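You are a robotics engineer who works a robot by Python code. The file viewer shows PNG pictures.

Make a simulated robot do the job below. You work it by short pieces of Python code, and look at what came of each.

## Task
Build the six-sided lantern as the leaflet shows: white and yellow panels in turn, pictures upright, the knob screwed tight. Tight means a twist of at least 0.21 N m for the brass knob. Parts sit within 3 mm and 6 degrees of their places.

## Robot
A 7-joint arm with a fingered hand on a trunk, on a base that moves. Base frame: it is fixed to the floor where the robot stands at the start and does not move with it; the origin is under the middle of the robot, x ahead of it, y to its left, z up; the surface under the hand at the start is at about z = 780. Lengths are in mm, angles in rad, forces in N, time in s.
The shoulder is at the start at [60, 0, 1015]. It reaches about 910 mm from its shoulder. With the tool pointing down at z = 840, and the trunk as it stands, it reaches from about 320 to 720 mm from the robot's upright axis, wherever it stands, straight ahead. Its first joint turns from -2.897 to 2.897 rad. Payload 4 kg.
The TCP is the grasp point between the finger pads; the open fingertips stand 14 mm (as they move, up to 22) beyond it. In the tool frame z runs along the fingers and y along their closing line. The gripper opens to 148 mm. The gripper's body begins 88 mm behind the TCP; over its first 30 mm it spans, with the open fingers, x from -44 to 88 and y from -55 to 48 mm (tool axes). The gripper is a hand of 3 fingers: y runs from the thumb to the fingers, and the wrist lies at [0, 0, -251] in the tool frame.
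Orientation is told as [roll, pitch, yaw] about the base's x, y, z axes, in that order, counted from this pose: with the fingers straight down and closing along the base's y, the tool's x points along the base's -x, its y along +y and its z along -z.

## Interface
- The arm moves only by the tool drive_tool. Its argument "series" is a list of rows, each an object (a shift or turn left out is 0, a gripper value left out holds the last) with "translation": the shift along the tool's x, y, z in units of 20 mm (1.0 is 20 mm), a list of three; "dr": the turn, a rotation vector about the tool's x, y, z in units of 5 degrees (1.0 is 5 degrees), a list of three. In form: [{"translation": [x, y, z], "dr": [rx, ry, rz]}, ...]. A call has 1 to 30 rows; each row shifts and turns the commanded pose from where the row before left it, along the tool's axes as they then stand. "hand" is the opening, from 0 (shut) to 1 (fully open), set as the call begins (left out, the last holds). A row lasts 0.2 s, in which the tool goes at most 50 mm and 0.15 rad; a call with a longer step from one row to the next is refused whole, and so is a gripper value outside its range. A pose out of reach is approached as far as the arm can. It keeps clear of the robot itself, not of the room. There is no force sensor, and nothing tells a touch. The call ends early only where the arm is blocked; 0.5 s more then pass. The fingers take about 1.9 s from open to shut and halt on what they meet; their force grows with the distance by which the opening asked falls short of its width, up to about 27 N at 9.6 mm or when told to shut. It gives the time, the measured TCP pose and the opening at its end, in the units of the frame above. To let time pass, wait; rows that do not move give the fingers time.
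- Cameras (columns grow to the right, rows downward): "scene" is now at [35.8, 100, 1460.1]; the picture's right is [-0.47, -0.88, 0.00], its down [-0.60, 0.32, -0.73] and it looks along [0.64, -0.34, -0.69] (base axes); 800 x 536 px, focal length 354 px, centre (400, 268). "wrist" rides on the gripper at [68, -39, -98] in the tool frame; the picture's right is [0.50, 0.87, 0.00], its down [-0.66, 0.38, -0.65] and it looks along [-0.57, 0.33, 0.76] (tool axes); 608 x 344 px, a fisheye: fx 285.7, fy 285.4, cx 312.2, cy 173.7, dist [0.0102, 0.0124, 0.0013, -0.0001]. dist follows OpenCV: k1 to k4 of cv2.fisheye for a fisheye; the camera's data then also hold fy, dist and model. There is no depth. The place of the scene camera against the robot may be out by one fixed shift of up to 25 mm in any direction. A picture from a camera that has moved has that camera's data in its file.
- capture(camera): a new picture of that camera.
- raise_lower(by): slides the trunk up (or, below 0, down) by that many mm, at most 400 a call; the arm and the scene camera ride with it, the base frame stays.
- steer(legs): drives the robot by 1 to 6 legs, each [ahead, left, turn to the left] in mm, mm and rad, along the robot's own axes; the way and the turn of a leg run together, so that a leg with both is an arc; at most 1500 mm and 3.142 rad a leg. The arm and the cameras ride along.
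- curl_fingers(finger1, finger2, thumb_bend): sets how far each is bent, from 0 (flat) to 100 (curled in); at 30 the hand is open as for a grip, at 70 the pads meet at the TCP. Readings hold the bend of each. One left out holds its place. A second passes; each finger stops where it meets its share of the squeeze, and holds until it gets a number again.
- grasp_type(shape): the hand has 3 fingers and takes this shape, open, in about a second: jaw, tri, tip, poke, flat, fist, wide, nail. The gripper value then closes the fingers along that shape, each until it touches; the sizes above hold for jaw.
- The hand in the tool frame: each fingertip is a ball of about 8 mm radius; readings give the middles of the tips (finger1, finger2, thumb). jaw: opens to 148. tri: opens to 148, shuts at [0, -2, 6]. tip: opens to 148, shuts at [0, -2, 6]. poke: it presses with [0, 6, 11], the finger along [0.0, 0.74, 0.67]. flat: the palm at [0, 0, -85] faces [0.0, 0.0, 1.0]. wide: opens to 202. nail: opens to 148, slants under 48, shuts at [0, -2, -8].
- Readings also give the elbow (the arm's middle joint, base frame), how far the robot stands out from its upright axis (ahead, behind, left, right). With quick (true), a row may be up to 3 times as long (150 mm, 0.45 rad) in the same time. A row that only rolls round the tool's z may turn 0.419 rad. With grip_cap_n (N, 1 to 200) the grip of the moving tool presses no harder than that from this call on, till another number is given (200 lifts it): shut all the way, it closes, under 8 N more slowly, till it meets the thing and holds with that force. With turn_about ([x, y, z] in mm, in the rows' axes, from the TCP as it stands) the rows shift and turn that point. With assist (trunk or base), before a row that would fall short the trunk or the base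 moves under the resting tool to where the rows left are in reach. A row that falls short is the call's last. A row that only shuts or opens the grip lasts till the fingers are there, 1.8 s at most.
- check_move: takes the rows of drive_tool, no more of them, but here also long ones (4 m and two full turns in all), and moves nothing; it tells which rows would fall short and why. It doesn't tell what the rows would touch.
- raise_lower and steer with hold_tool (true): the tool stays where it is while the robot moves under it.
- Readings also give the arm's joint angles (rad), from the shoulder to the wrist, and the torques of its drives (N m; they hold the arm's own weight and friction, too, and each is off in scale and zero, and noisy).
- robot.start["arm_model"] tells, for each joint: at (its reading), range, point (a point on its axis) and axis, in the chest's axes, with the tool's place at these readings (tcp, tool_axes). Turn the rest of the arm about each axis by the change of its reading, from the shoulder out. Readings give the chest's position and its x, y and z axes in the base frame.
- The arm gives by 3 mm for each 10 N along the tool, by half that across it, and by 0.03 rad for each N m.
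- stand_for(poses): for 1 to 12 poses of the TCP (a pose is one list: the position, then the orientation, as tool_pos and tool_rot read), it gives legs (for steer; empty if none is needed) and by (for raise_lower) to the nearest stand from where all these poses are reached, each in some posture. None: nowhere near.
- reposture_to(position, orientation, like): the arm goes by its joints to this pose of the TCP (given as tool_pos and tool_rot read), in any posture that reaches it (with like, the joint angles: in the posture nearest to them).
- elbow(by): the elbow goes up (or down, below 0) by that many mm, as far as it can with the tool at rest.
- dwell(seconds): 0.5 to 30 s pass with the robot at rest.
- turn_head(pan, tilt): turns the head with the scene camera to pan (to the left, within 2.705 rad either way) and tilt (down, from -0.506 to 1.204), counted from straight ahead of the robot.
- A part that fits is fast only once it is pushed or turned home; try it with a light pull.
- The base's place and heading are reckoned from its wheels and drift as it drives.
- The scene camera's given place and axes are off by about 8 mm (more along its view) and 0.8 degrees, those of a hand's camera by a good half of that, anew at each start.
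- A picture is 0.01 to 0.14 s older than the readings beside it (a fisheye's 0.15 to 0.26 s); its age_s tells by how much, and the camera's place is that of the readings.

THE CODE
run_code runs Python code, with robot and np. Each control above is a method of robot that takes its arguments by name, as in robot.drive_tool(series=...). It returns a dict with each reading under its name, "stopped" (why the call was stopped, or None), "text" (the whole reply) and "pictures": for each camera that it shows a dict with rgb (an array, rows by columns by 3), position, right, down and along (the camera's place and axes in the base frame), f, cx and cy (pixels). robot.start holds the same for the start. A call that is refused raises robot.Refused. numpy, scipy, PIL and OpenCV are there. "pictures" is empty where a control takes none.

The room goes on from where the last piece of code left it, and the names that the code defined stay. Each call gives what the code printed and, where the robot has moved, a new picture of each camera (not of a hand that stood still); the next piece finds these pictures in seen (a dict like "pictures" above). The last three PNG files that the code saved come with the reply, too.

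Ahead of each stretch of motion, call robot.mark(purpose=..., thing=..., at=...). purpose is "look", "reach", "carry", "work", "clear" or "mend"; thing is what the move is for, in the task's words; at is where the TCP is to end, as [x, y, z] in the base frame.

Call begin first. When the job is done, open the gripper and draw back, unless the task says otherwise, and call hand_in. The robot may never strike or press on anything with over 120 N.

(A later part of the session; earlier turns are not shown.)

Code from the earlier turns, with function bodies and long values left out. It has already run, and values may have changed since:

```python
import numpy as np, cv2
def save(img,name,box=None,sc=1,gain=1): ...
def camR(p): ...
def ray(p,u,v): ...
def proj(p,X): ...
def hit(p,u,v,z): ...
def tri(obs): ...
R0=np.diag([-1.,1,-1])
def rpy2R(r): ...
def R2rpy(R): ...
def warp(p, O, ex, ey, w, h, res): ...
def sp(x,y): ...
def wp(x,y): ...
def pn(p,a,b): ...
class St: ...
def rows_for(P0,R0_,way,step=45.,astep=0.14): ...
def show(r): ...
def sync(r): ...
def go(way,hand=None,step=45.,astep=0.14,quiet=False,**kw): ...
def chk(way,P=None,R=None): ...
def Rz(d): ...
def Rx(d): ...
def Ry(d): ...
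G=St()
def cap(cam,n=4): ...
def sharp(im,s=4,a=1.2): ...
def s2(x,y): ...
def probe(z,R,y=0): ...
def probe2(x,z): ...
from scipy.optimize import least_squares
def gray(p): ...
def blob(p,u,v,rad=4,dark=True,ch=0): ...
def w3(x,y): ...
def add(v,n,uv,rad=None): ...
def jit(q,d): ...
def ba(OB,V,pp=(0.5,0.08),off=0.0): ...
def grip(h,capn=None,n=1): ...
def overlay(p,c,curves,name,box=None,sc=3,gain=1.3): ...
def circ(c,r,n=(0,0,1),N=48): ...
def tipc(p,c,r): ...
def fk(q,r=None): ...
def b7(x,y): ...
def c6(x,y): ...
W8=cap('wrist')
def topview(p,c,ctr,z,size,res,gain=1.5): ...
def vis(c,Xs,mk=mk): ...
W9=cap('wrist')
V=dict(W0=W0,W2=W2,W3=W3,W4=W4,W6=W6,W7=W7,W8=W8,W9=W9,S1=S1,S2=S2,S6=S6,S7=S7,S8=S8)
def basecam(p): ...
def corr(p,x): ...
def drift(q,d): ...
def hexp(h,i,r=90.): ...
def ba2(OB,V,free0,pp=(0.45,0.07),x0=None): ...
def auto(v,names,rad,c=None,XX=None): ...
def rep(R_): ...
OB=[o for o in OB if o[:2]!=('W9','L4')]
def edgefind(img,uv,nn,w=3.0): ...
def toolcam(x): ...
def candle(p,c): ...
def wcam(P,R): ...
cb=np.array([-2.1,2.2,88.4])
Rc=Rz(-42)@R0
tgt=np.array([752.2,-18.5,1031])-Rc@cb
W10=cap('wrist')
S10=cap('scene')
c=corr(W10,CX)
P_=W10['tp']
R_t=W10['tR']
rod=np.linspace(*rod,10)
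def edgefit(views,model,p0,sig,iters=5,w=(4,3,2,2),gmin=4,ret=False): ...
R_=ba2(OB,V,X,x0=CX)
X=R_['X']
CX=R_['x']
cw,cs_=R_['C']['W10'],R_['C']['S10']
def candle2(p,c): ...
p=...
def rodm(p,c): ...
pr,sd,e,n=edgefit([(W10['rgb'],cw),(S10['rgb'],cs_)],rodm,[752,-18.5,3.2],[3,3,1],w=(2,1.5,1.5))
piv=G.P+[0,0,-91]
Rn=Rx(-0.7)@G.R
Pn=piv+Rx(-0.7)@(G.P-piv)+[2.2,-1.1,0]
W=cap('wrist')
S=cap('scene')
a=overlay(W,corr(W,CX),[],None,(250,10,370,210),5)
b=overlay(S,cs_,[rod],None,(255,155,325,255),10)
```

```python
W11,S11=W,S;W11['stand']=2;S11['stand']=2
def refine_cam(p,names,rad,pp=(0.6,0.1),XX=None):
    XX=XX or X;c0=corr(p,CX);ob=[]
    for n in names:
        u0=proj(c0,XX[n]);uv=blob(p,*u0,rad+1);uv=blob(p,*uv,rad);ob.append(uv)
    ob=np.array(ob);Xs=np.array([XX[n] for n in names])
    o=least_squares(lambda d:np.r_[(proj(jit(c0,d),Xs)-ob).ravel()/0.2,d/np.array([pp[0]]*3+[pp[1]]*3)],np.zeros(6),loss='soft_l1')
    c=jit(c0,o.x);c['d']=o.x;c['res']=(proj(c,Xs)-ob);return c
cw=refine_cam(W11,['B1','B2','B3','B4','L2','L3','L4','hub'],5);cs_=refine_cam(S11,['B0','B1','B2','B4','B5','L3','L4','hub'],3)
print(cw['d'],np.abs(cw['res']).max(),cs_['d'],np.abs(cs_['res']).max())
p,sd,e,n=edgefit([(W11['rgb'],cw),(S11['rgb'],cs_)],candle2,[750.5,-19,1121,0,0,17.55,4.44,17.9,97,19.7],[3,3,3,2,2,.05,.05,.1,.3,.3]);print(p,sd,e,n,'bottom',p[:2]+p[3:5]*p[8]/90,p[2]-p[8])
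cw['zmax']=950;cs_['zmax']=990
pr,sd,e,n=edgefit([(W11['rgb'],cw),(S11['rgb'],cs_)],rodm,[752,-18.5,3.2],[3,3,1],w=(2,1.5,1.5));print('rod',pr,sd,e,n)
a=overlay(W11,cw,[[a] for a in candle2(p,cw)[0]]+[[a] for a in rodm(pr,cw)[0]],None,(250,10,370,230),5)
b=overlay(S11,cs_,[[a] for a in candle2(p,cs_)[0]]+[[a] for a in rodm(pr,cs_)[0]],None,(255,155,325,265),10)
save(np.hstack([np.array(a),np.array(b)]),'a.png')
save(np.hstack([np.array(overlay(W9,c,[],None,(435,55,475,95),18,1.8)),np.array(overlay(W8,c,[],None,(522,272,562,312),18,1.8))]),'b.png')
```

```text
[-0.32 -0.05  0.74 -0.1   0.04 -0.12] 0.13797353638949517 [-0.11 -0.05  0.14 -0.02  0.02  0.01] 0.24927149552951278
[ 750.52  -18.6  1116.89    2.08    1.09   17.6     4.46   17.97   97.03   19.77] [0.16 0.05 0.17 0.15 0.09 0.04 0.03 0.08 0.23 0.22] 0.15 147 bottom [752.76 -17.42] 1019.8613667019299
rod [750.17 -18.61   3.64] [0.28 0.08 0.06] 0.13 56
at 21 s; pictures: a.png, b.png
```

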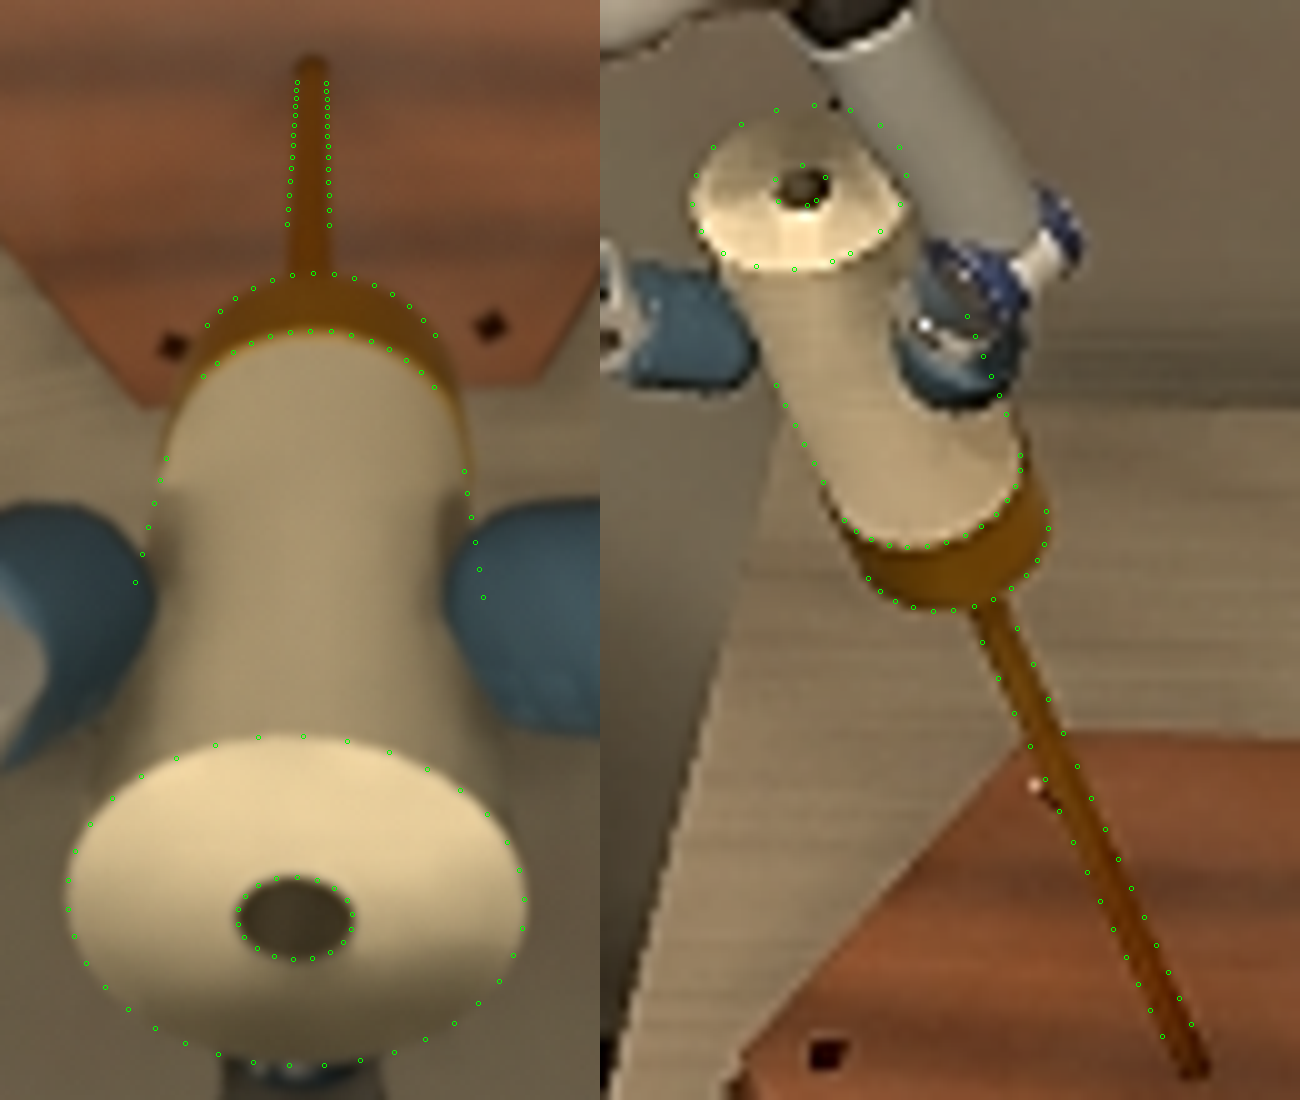

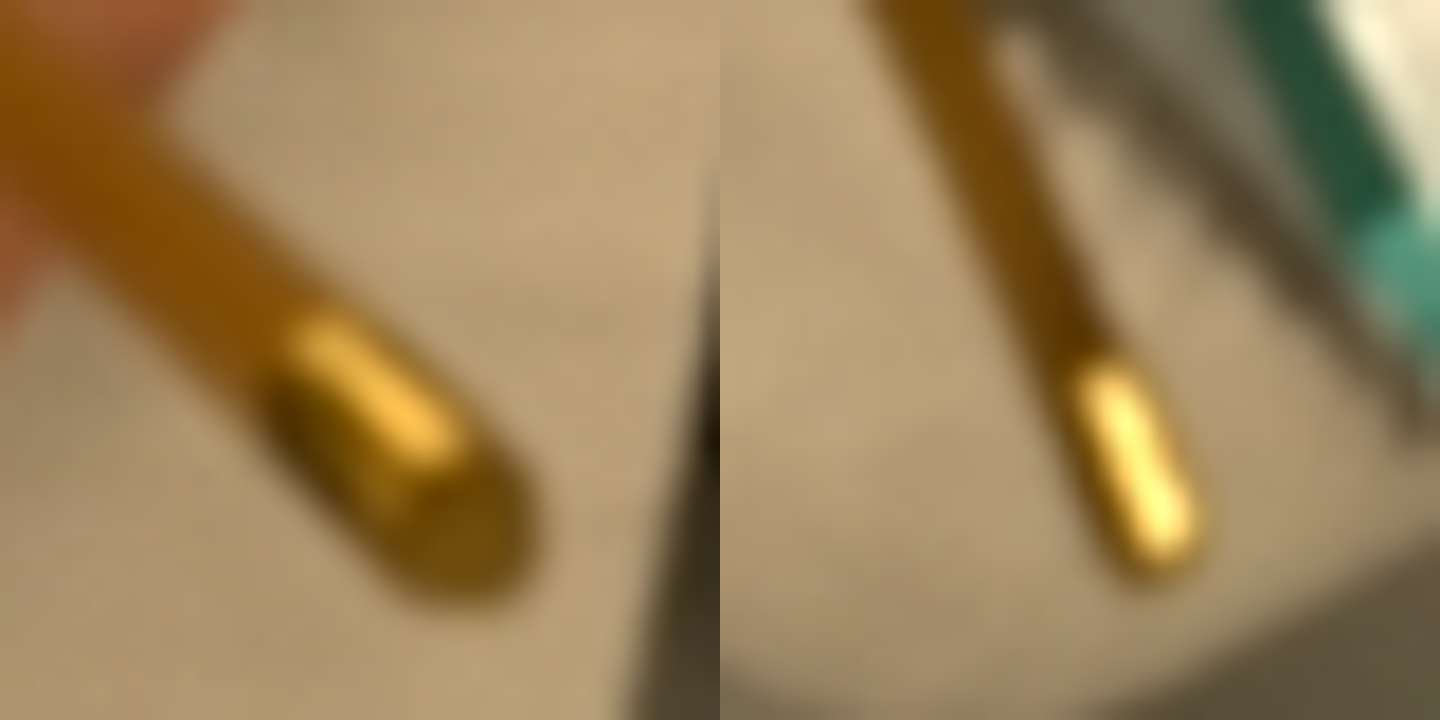

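```python
robot.mark(purpose='mend',thing='candle',at=[750,-19,1096])
r=go([(G.P+[-0.8,-0.3,7],None,2.5)])
def candle_meas(name='a.png',p0=None):
    global W,S,cw,cs_
    W=cap('wrist');S=cap('scene')
    cw=refine_cam(W,['B1','B3','B4','L2','L3','L4','hub'],5);cs_=refine_cam(S,['B0','B1','B2','B4','B5','L3','L4','hub'],3)
    p0=[W['tp'][0]-1,W['tp'][1],W['tp'][2]+18.7,0,0,17.58,4.45,17.95,97,19.7] if p0 is None else p0
    p,sd,e,n=edgefit([(W['rgb'],cw),(S['rgb'],cs_)],candle2,p0,[3,3,3,2,2,.05,.05,.1,.3,.3]);print(p[:5],e,n,'bottom',p[:2]+p[3:5]*p[8]/90,p[2]-p[8])
    cw['zmax']=min(950,p[2]-160);cs_['zmax']=min(990,p[2]-125)
    pr,sd,e,n=edgefit([(W['rgb'],cw),(S['rgb'],cs_)],rodm,[750.3,-18.6,3.6],[3,3,1],w=(2,1.5,1.5));print('rod',pr,e,n)
    a=overlay(W,cw,[[a] for a in candle2(p,cw)[0]]+[[a] for a in rodm(pr,cw)[0]],None,(250,10,370,230),5)
    b=overlay(S,cs_,[[a] for a in candle2(p,cs_)[0]]+[[a] for a in rodm(pr,cs_)[0]],None,(255,155,325,265),10)
    save(np.hstack([np.array(a),np.array(b)]),name);return p,pr
p,pr=candle_meas()
```

```text
t 22.0 pos [751.4, -19.2, 1099.1] rot [ -0.1  -0.6 -42.1] w 34.4 stop None
  q [-0.154, 0.529, 0.724, 1.539, -0.375, 1.215, 0.108] tau [0.06, -10.78, 2.07, -3.62, 0.28, 0.14, -0.01] elbow [554.6, -263.2, 1431.9]
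  tips [[20.0, 11.6, 4.9], [-18.9, 10.7, 5.4], [0.3, -22.7, 4.5]] bend [62.0, 63.0, 61.0] base [304.1, -318.6, 0.002] chest [305.0, -317.8, 1154.6]
  err [ 0.83 -0.18  2.71] [ 0.27 -0.39 -0.05]
[ 749.48  -18.6  1117.83    2.55    0.55] 0.21 149 bottom [752.23 -18.01] 1020.8029882845747
rod [749.54 -18.84   3.63] 0.1 56
at 22 s; pictures: scene, wrist, a.png
```

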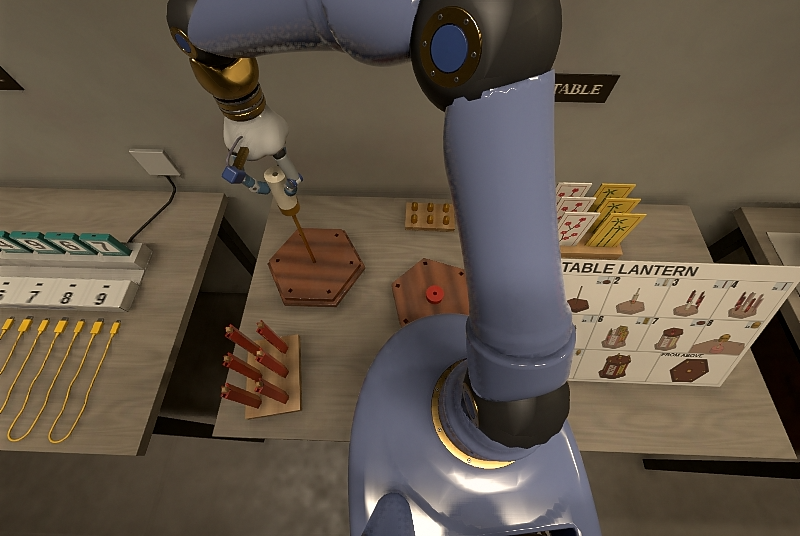

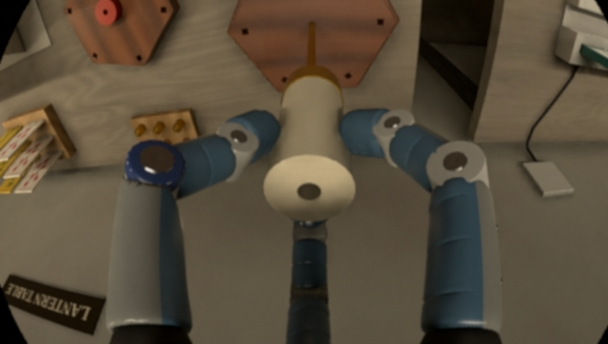

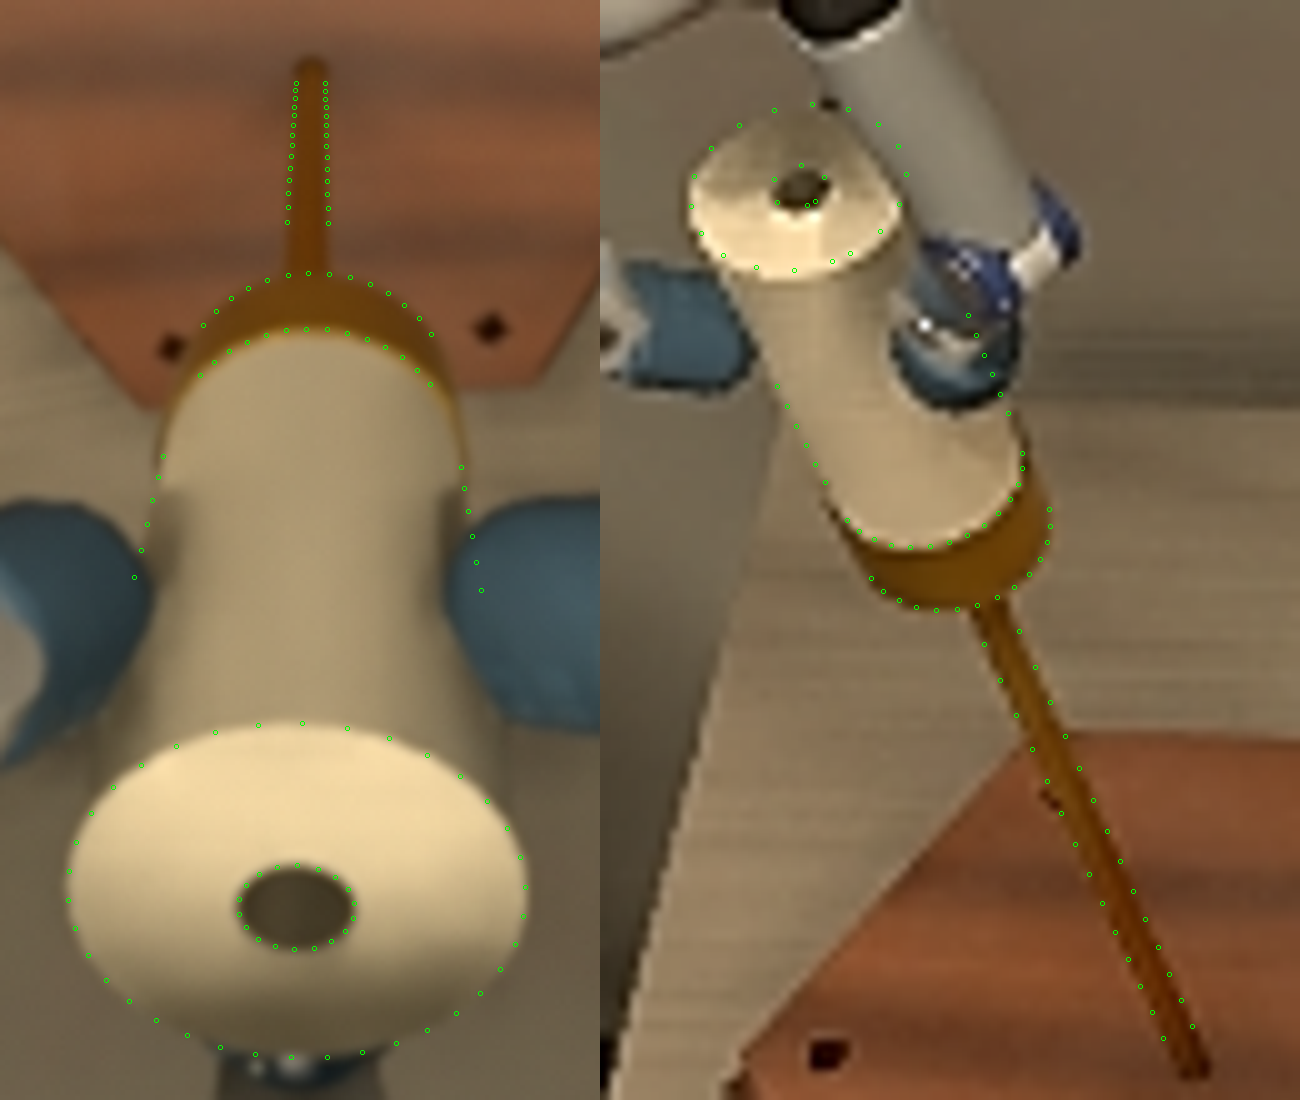

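```python
def turn(dR,piv_off,shift=(0,0,0)):
    piv=G.P+np.array(piv_off,float);return (piv+dR@(G.P-piv)+np.array(shift,float),dR@G.R)
Pn,Rn=turn(Ry(1.5)@Rx(-0.3),[0,0,19],[0,-0.2,0.5])
r=go([(Pn,Rn)],astep=0.008)
p,pr=candle_meas()
```

```text
t 23.1 pos [749.6, -19.4, 1097.6] rot [ -1.5   0.5 -42.1] w 32.9 stop None
  q [-0.157, 0.55, 0.723, 1.511, -0.367, 1.25, 0.099] tau [-0.12, -13.65, 2.79, -5.7, 0.1, 0.05, -0.01] elbow [560.9, -263.4, 1427.5]
  tips [[20.0, 11.6, 4.9], [-19.1, 12.1, 5.4], [0.3, -22.7, 4.5]] bend [62.0, 63.0, 61.0] base [304.1, -318.6, 0.002] chest [305.1, -317.8, 1154.7]
  err [-0.47 -0.08  0.7 ] [ 0.16 -0.12 -0.06]
[ 750.11  -19.27 1115.43   -0.61   -0.22] 0.18 144 bottom [749.46 -19.51] 1018.329756582209
rod [749.05 -19.     3.58] 0.13 55
at 23 s; pictures: scene, wrist, a.png
```

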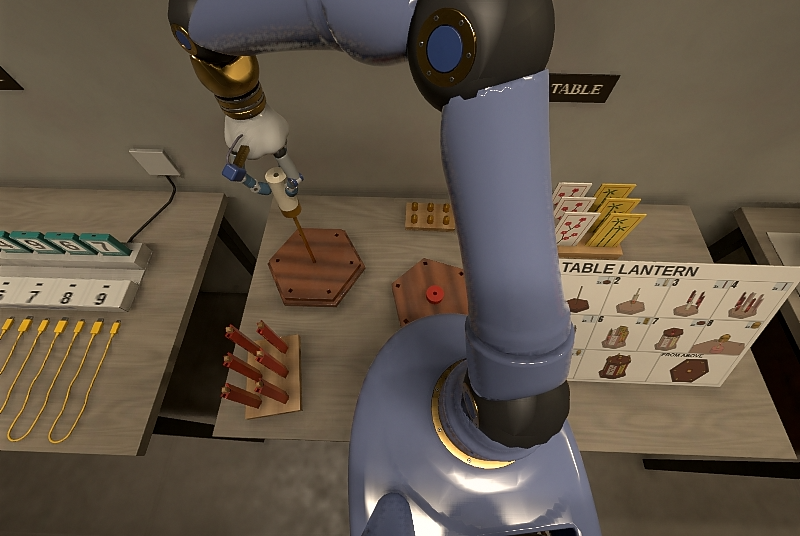

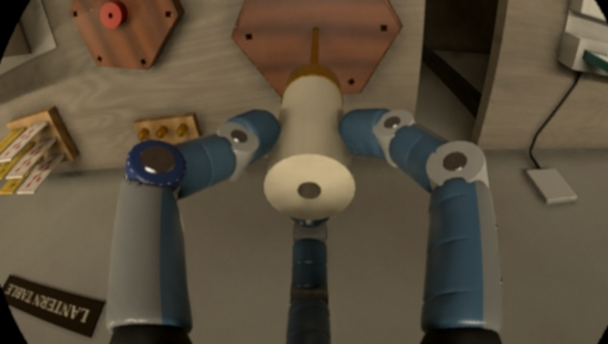

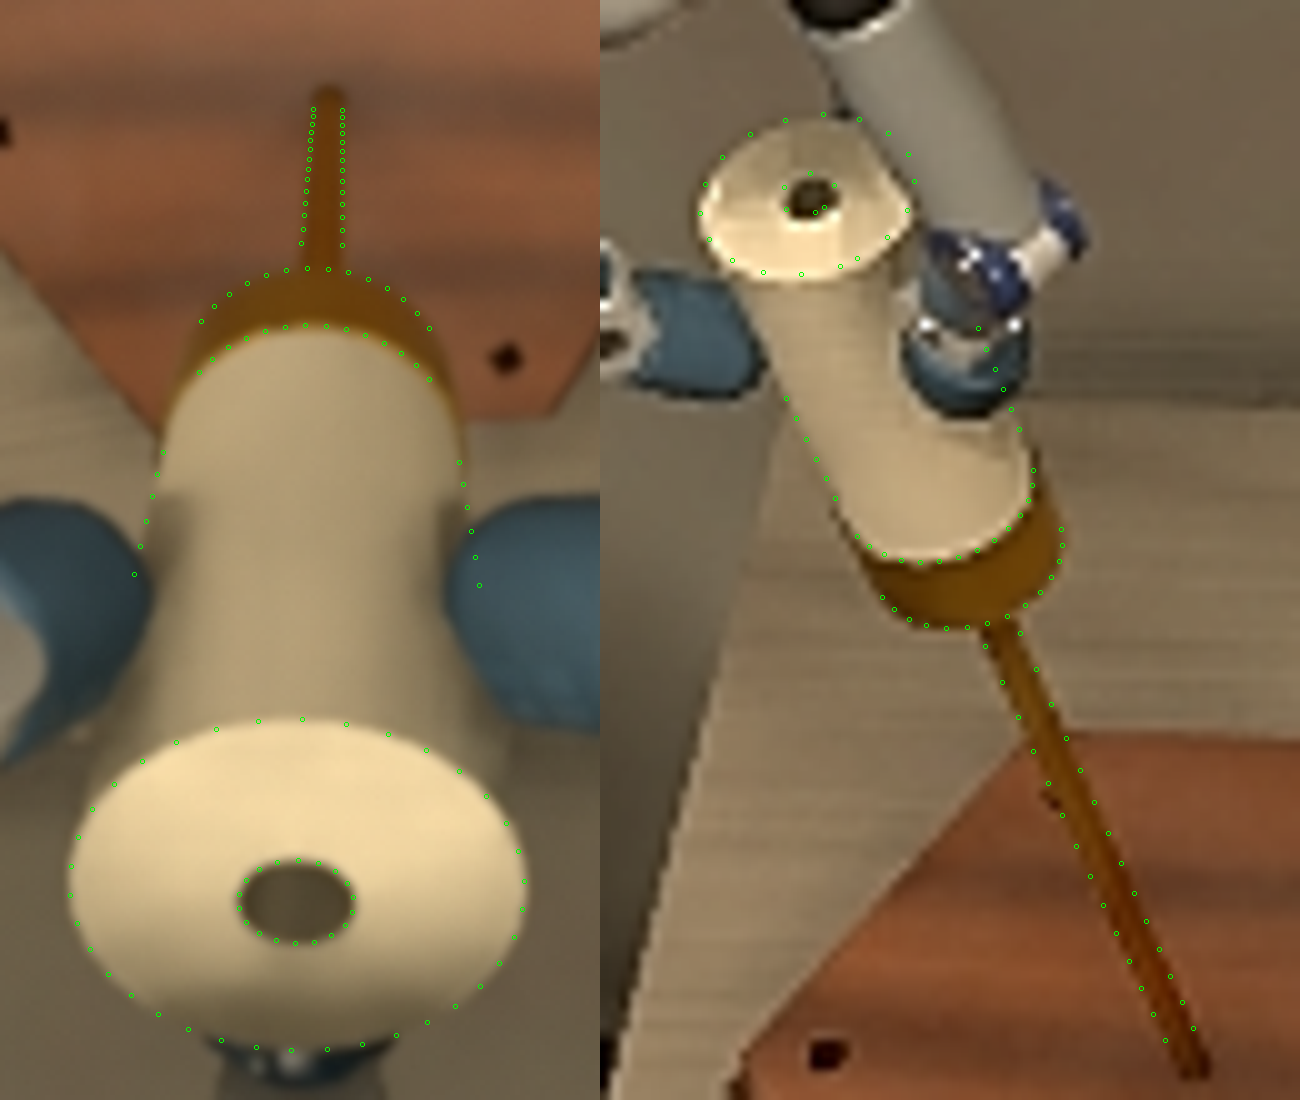

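```python
robot.mark(purpose='carry',thing='candle',at=[750,-19,945])
r=go([(G.P+[0,0,-14],None,5)])
if r['tool_pos'][2]-G.P[2]<2.5:
    r=go([([G.P[0],G.P[1],1000],None,20),([G.P[0],G.P[1],946],None,14)])
W=cap('wrist');S=cap('scene')
save(S['rgb'],'a.png',(240,170,380,310),7,gain=1.3)
```

```text
t 23.9 pos [751.0, -19.2, 1084.3] rot [ -1.5   0.5 -42.1] w 32.9 stop None
  q [-0.162, 0.565, 0.714, 1.534, -0.377, 1.215, 0.106] tau [-0.07, -14.12, 2.79, -5.65, 0.12, 0.0, 0.0] elbow [560.8, -261.8, 1423.5]
  tips [[20.0, 11.6, 4.9], [-19.1, 12.1, 5.4], [0.3, -22.7, 4.5]] bend [62.0, 63.0, 61.0] base [304.1, -318.6, 0.002] chest [305.4, -317.6, 1154.7]
  err [0.93 0.12 1.4 ] [ 0.16 -0.12 -0.06]
t 26.2 pos [749.4, -19.1, 944.9] rot [ -1.6   0.3 -42.1] w 32.9 stop None
  q [-0.215, 0.759, 0.623, 1.681, -0.532, 0.908, 0.222] tau [-0.14, -15.34, 3.27, -4.12, 0.23, 0.24, -0.04] elbow [609.9, -242.1, 1377.6]
  tips [[19.3, 13.1, 5.3], [-19.5, 10.7, 4.6], [0.3, -22.7, 4.5]] bend [62.0, 63.0, 62.0] base [304.1, -318.6, 0.002] chest [305.2, -317.7, 1154.5]
  err [-0.67  0.22 -1.1 ] [-0.   -0.21 -0.12]
at 26 s; pictures: scene, wrist, a.png
```

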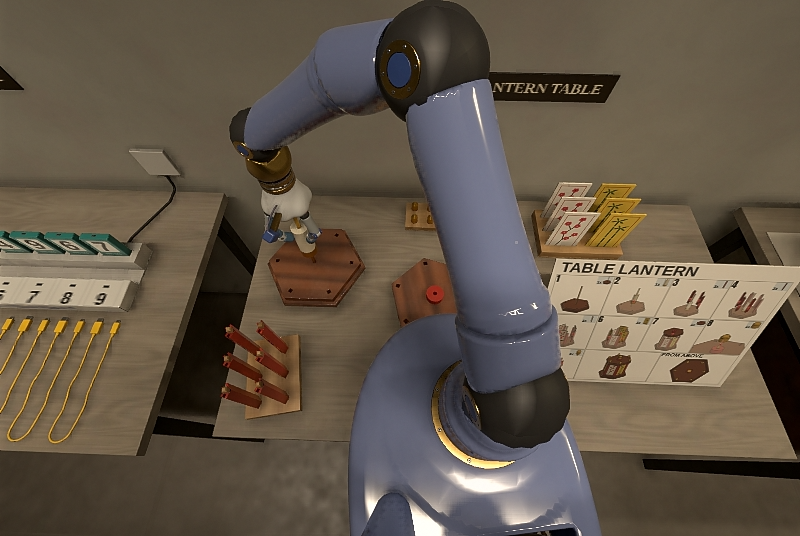

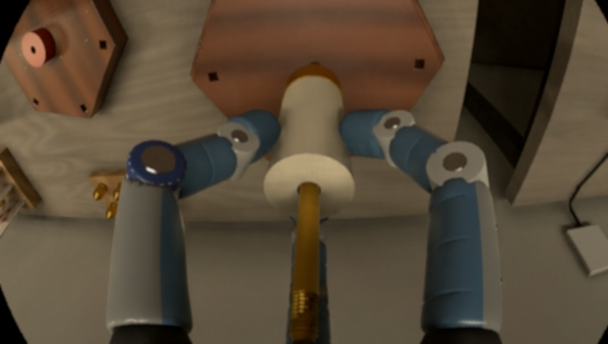

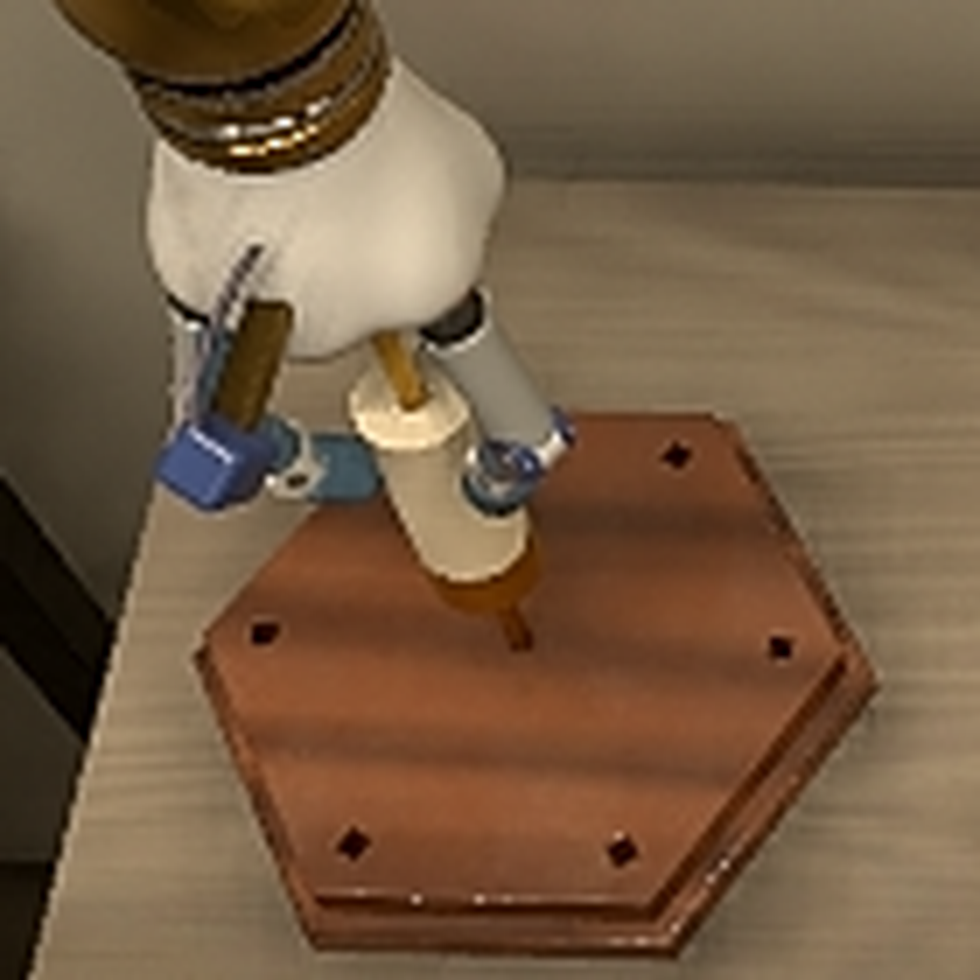

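```python
W12=W;W12['stand']=2
robot.mark(purpose='clear',thing='candle',at=[750,-19,1050])
r=grip(0.29,None,2)
W13=cap('wrist');S=cap('scene');W13['stand']=2
save(S['rgb'],'a.png',(240,170,380,310),7,gain=1.3)
```

```text
t 27.7 pos [749.5, -18.9, 944.6] rot [ -1.7   0.4 -42.1] w 43.0 stop None
  q [-0.216, 0.761, 0.623, 1.679, -0.532, 0.908, 0.222] tau [-0.27, -14.71, 3.19, -4.63, 0.09, 0.01, -0.01] elbow [609.9, -242.1, 1377.6]
  tips [[25.1, 14.6, 5.9], [-24.9, 14.7, 5.6], [0.3, -29.2, 6.3]] bend [59.0, 59.0, 59.0] base [304.1, -318.6, 0.002] chest [305.2, -317.7, 1154.5]
at 28 s; pictures: scene, wrist, a.png
```

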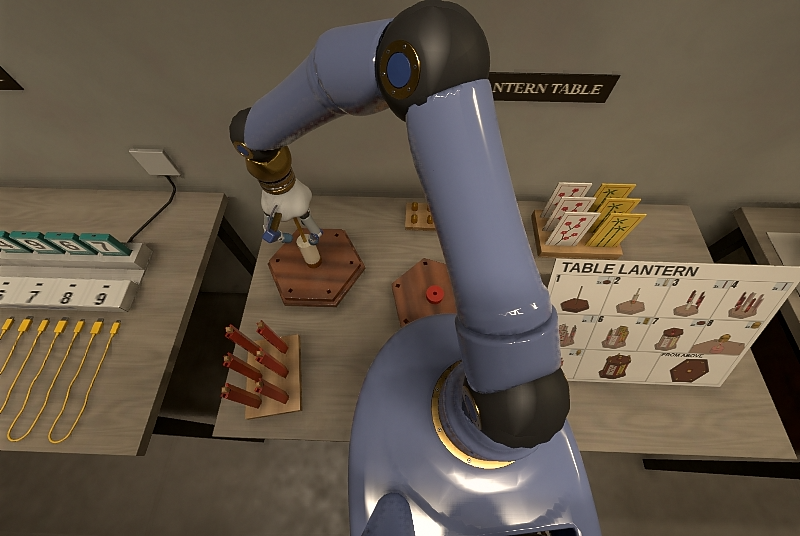

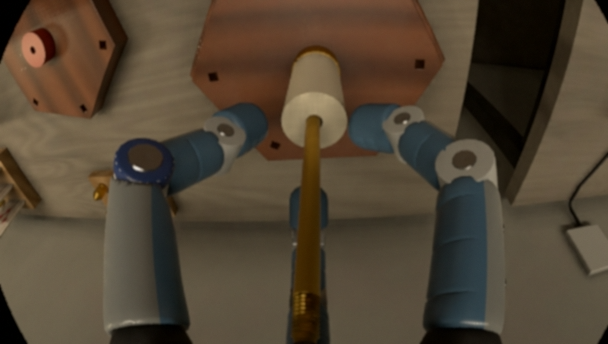

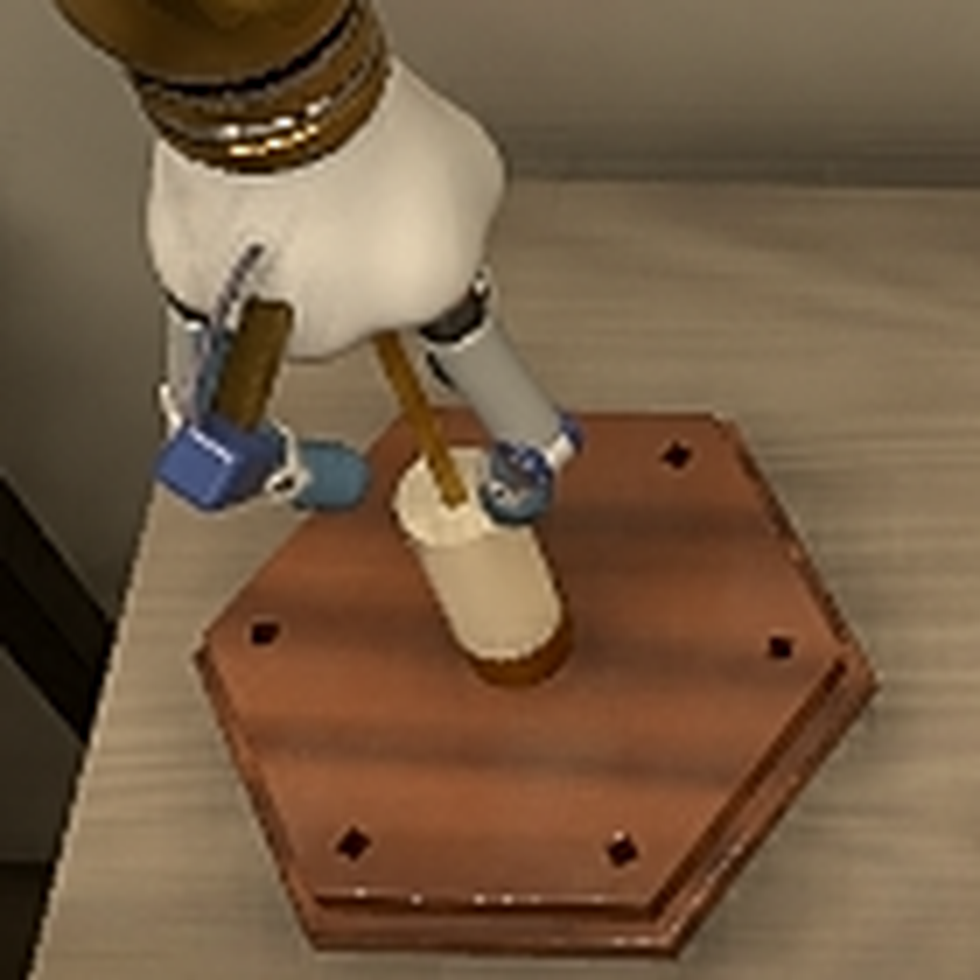

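```python
Rg=Rz(-57)@R0
print(chk([((750,-19,1058),None),((547,97,1050),Rg),((547,97,935),Rg)]))
r=go([((750,-19,1056),Rz(-44)@R0)],quiet=True)
W14=cap('wrist');W14['stand']=2
robot.mark(purpose='reach',thing='post 1',at=[547,97,935])
r=go([((700,10,1066),Rz(-47)@R0),((565,88,1035),Rg),((547,97,1002),Rg,20)])
W15=cap('wrist');S15=cap('scene');W15['stand']=2
save(W15['rgb'],'a.png',(180,0,440,200),6,gain=1.5)
save(W14['rgb'],'b.png',(180,0,440,200),5,gain=1.3)
```

```text
every row is in reach
fingertips at the last pose, as now bent (base frame): [[546.0, 126.0, 930.0], [573.0, 84.0, 931.0], [522.0, 81.0, 930.0]]
t 30.8 pos [545.8, 96.3, 1001.0] rot [ -0.1  -0.2 -56.9] w 43.1 stop None
  q [-0.648, 0.559, 0.665, 1.817, -0.426, 0.916, 0.932] tau [-0.07, -12.51, 2.57, -4.89, 0.07, -0.08, -0.05] elbow [513.6, -175.8, 1425.3]
  tips [[25.1, 14.6, 5.9], [-24.9, 14.7, 5.6], [0.3, -29.2, 6.3]] bend [59.0, 59.0, 59.0] base [304.1, -318.6, 0.002] chest [305.1, -317.9, 1154.9]
  err [-1.2 -0.7 -1. ] [-0.21  0.    0.11]
at 31 s; pictures: scene, wrist, a.png, b.png
```

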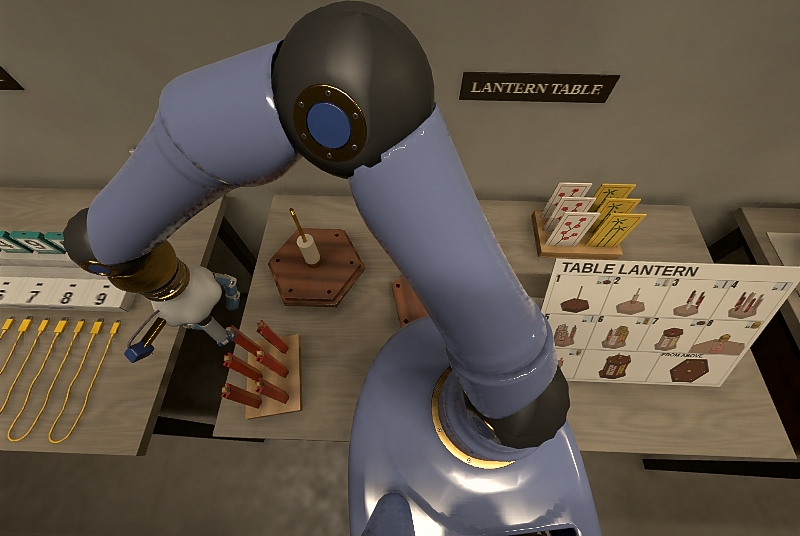

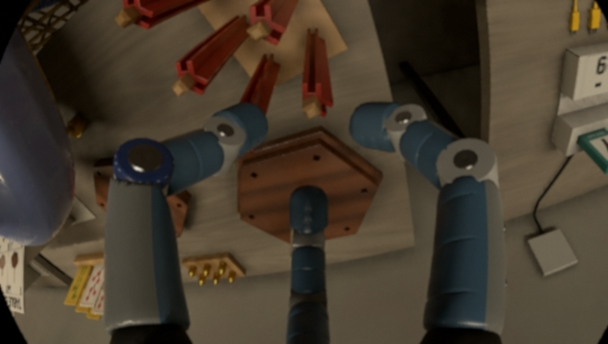

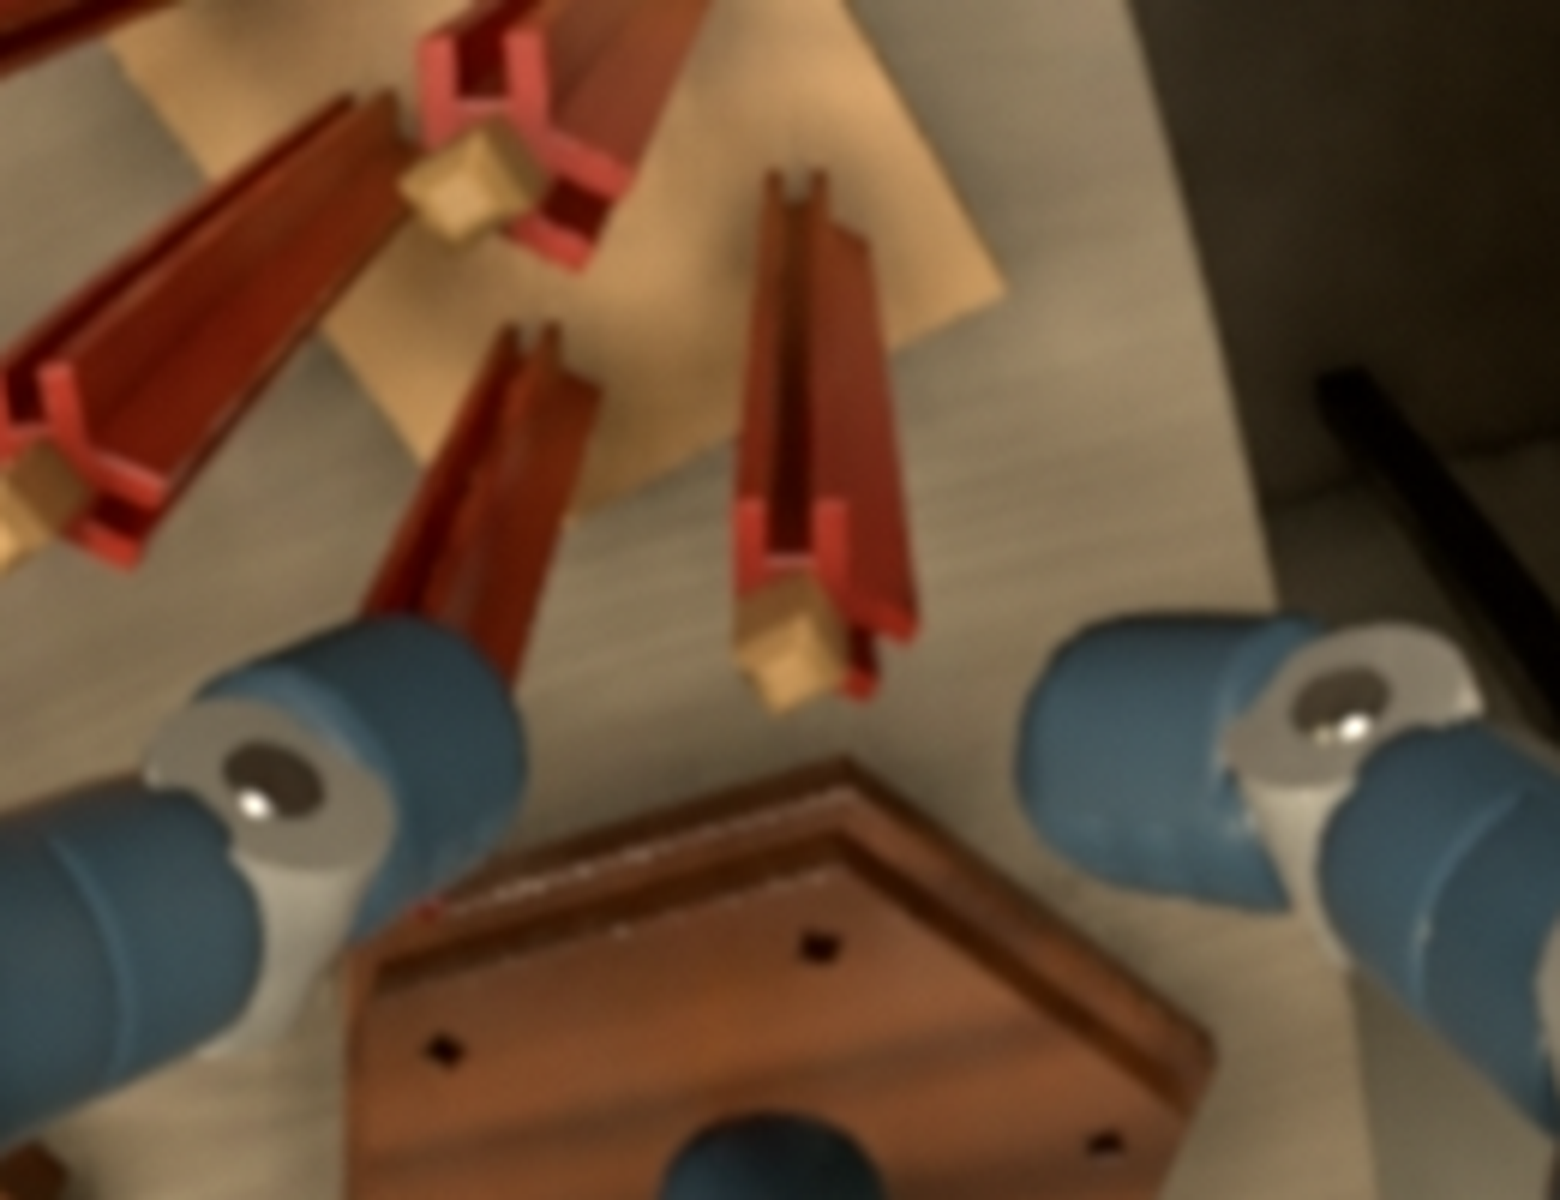

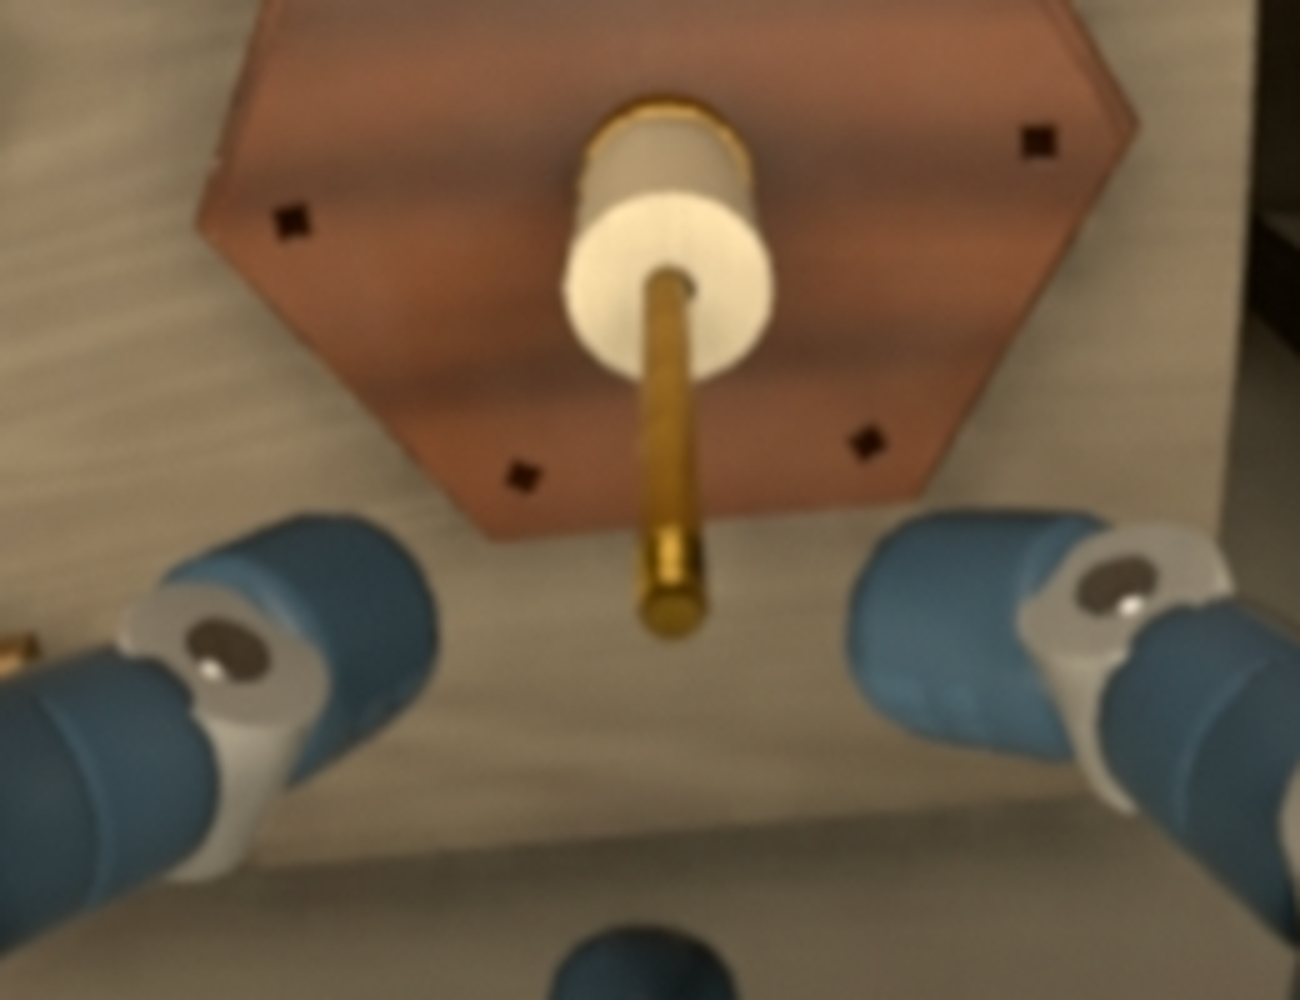

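```python
V.update(W13=W13,W14=W14,W15=W15)
auto('W13',['B1','B2','B4','L3','L4','hub'],7);auto('W14',['B1','B2','B3','B4','L2','L3','L4','hub'],5);auto('W15',['B0','B1','B3','B4','B5'],4)
OB.append(('W14','rodtip',180+673/5-.5,613/5-.5,0.3))
R_=ba2(OB,V,X,x0=CX);rep(R_);X=R_['X'];CX=R_['x'];HB=R_['hb'];HL=R_['hl'];print({k:v.round(2).tolist() for k,v in R_['J'].items() if k[0]=='W'})
C=R_['C']
def q6(x,y): return (180+x/6-.5,y/6-.5)
print('p6 tip',tri([(C['W15'],*q6(790,668)),(C['W3'],320+520/9-.5,220+1040/9-.5),(C['S8'],210+205/11-.5,305+265/11-.5)]))
print('p5 tip',tri([(C['W15'],*q6(456,193)),(C['W3'],320+865/9-.5,220+870/9-.5),(C['S8'],210+182/11-.5,305+588/11-.5)]))
print('p6 lip',tri([(C['W15'],*q6(848,500)),(C['W3'],320+620/9-.5,220+912/9-.5)]))
save(topview(W15,C['W15'],(520,85),947,110,0.1,1.6),'a.png')
```

```text
x [  0.84   0.31   1.13  -0.32   0.15  -0.03  -1.23 -11.61   2.44   0.48   0.11   0.11  -1.97   5.     0.44] 
sd [1.32 2.31 2.73 0.07 0.08 0.1  2.97 5.15 6.33 0.09 0.1  0.11 4.77 4.03 4.73 0.88 1.11 3.5  0.13 0.89 1.27 3.49 0.13]
hb [ 749.96  -18.7   811.38 -157.72] hl [ 633.22 -296.61  803.43 -174.02] {0: array([-1.88,  0.18,  0.24]), 1: array([-0.08, -0.27,  0.02])}
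{'cand': [408.6, -55.6, 872.2], 'hub': [633.5, -296.4, 821.7], 'rodtip': [750.9, -18.1, 1019.2]}
rms 0.16541392911735012 [('W0', 'B4', [0.9, -0.8]), ('W4', 'B4', [0.1, -0.8])]
{'W0': [-0.01, -0.13, -0.01, -0.0, 0.01, -0.02], 'W10': [0.09, 0.26, 0.44, -0.0, -0.02, 0.01], 'W13': [-0.18, 0.09, 0.33, -0.03, 0.01, -0.03], 'W14': [-0.17, -0.13, -0.71, 0.03, -0.04, -0.04], 'W15': [0.25, -0.01, 0.36, -0.06, -0.09, 0.01], 'W3': [0.06, -0.09, 0.21, 0.06, -0.03, 0.15], 'W4': [-0.14, 1.47, 0.14, -0.01, 0.09, 0.02], 'W6': [-0.1, -0.2, -0.2, -0.01, 0.08, -0.02], 'W7': [0.05, -0.05, -0.22, -0.01, 0.02, -0.01], 'W8': [0.2, 0.06, -0.1, 0.01, 0.02, -0.1], 'W9': [-0.02, -0.24, -0.46, -0.13, 0.02, 0.23]}
p6 tip (array([543.01,  98.6 , 961.12]), [array([-0.2, -0. ]), array([-0.3,  0. ]), array([-0.2,  0.1])])
p5 tip (array([491.11,  95.33, 961.39]), [array([-0.4, -0.5]), array([ 0.1, -0. ]), array([ 0. , -0.2])])
p6 lip (array([535.64, 108.54, 947.92]), [array([ 0. , -0.1]), array([-0.1,  0. ])])
at 31 s; pictures: a.png
```

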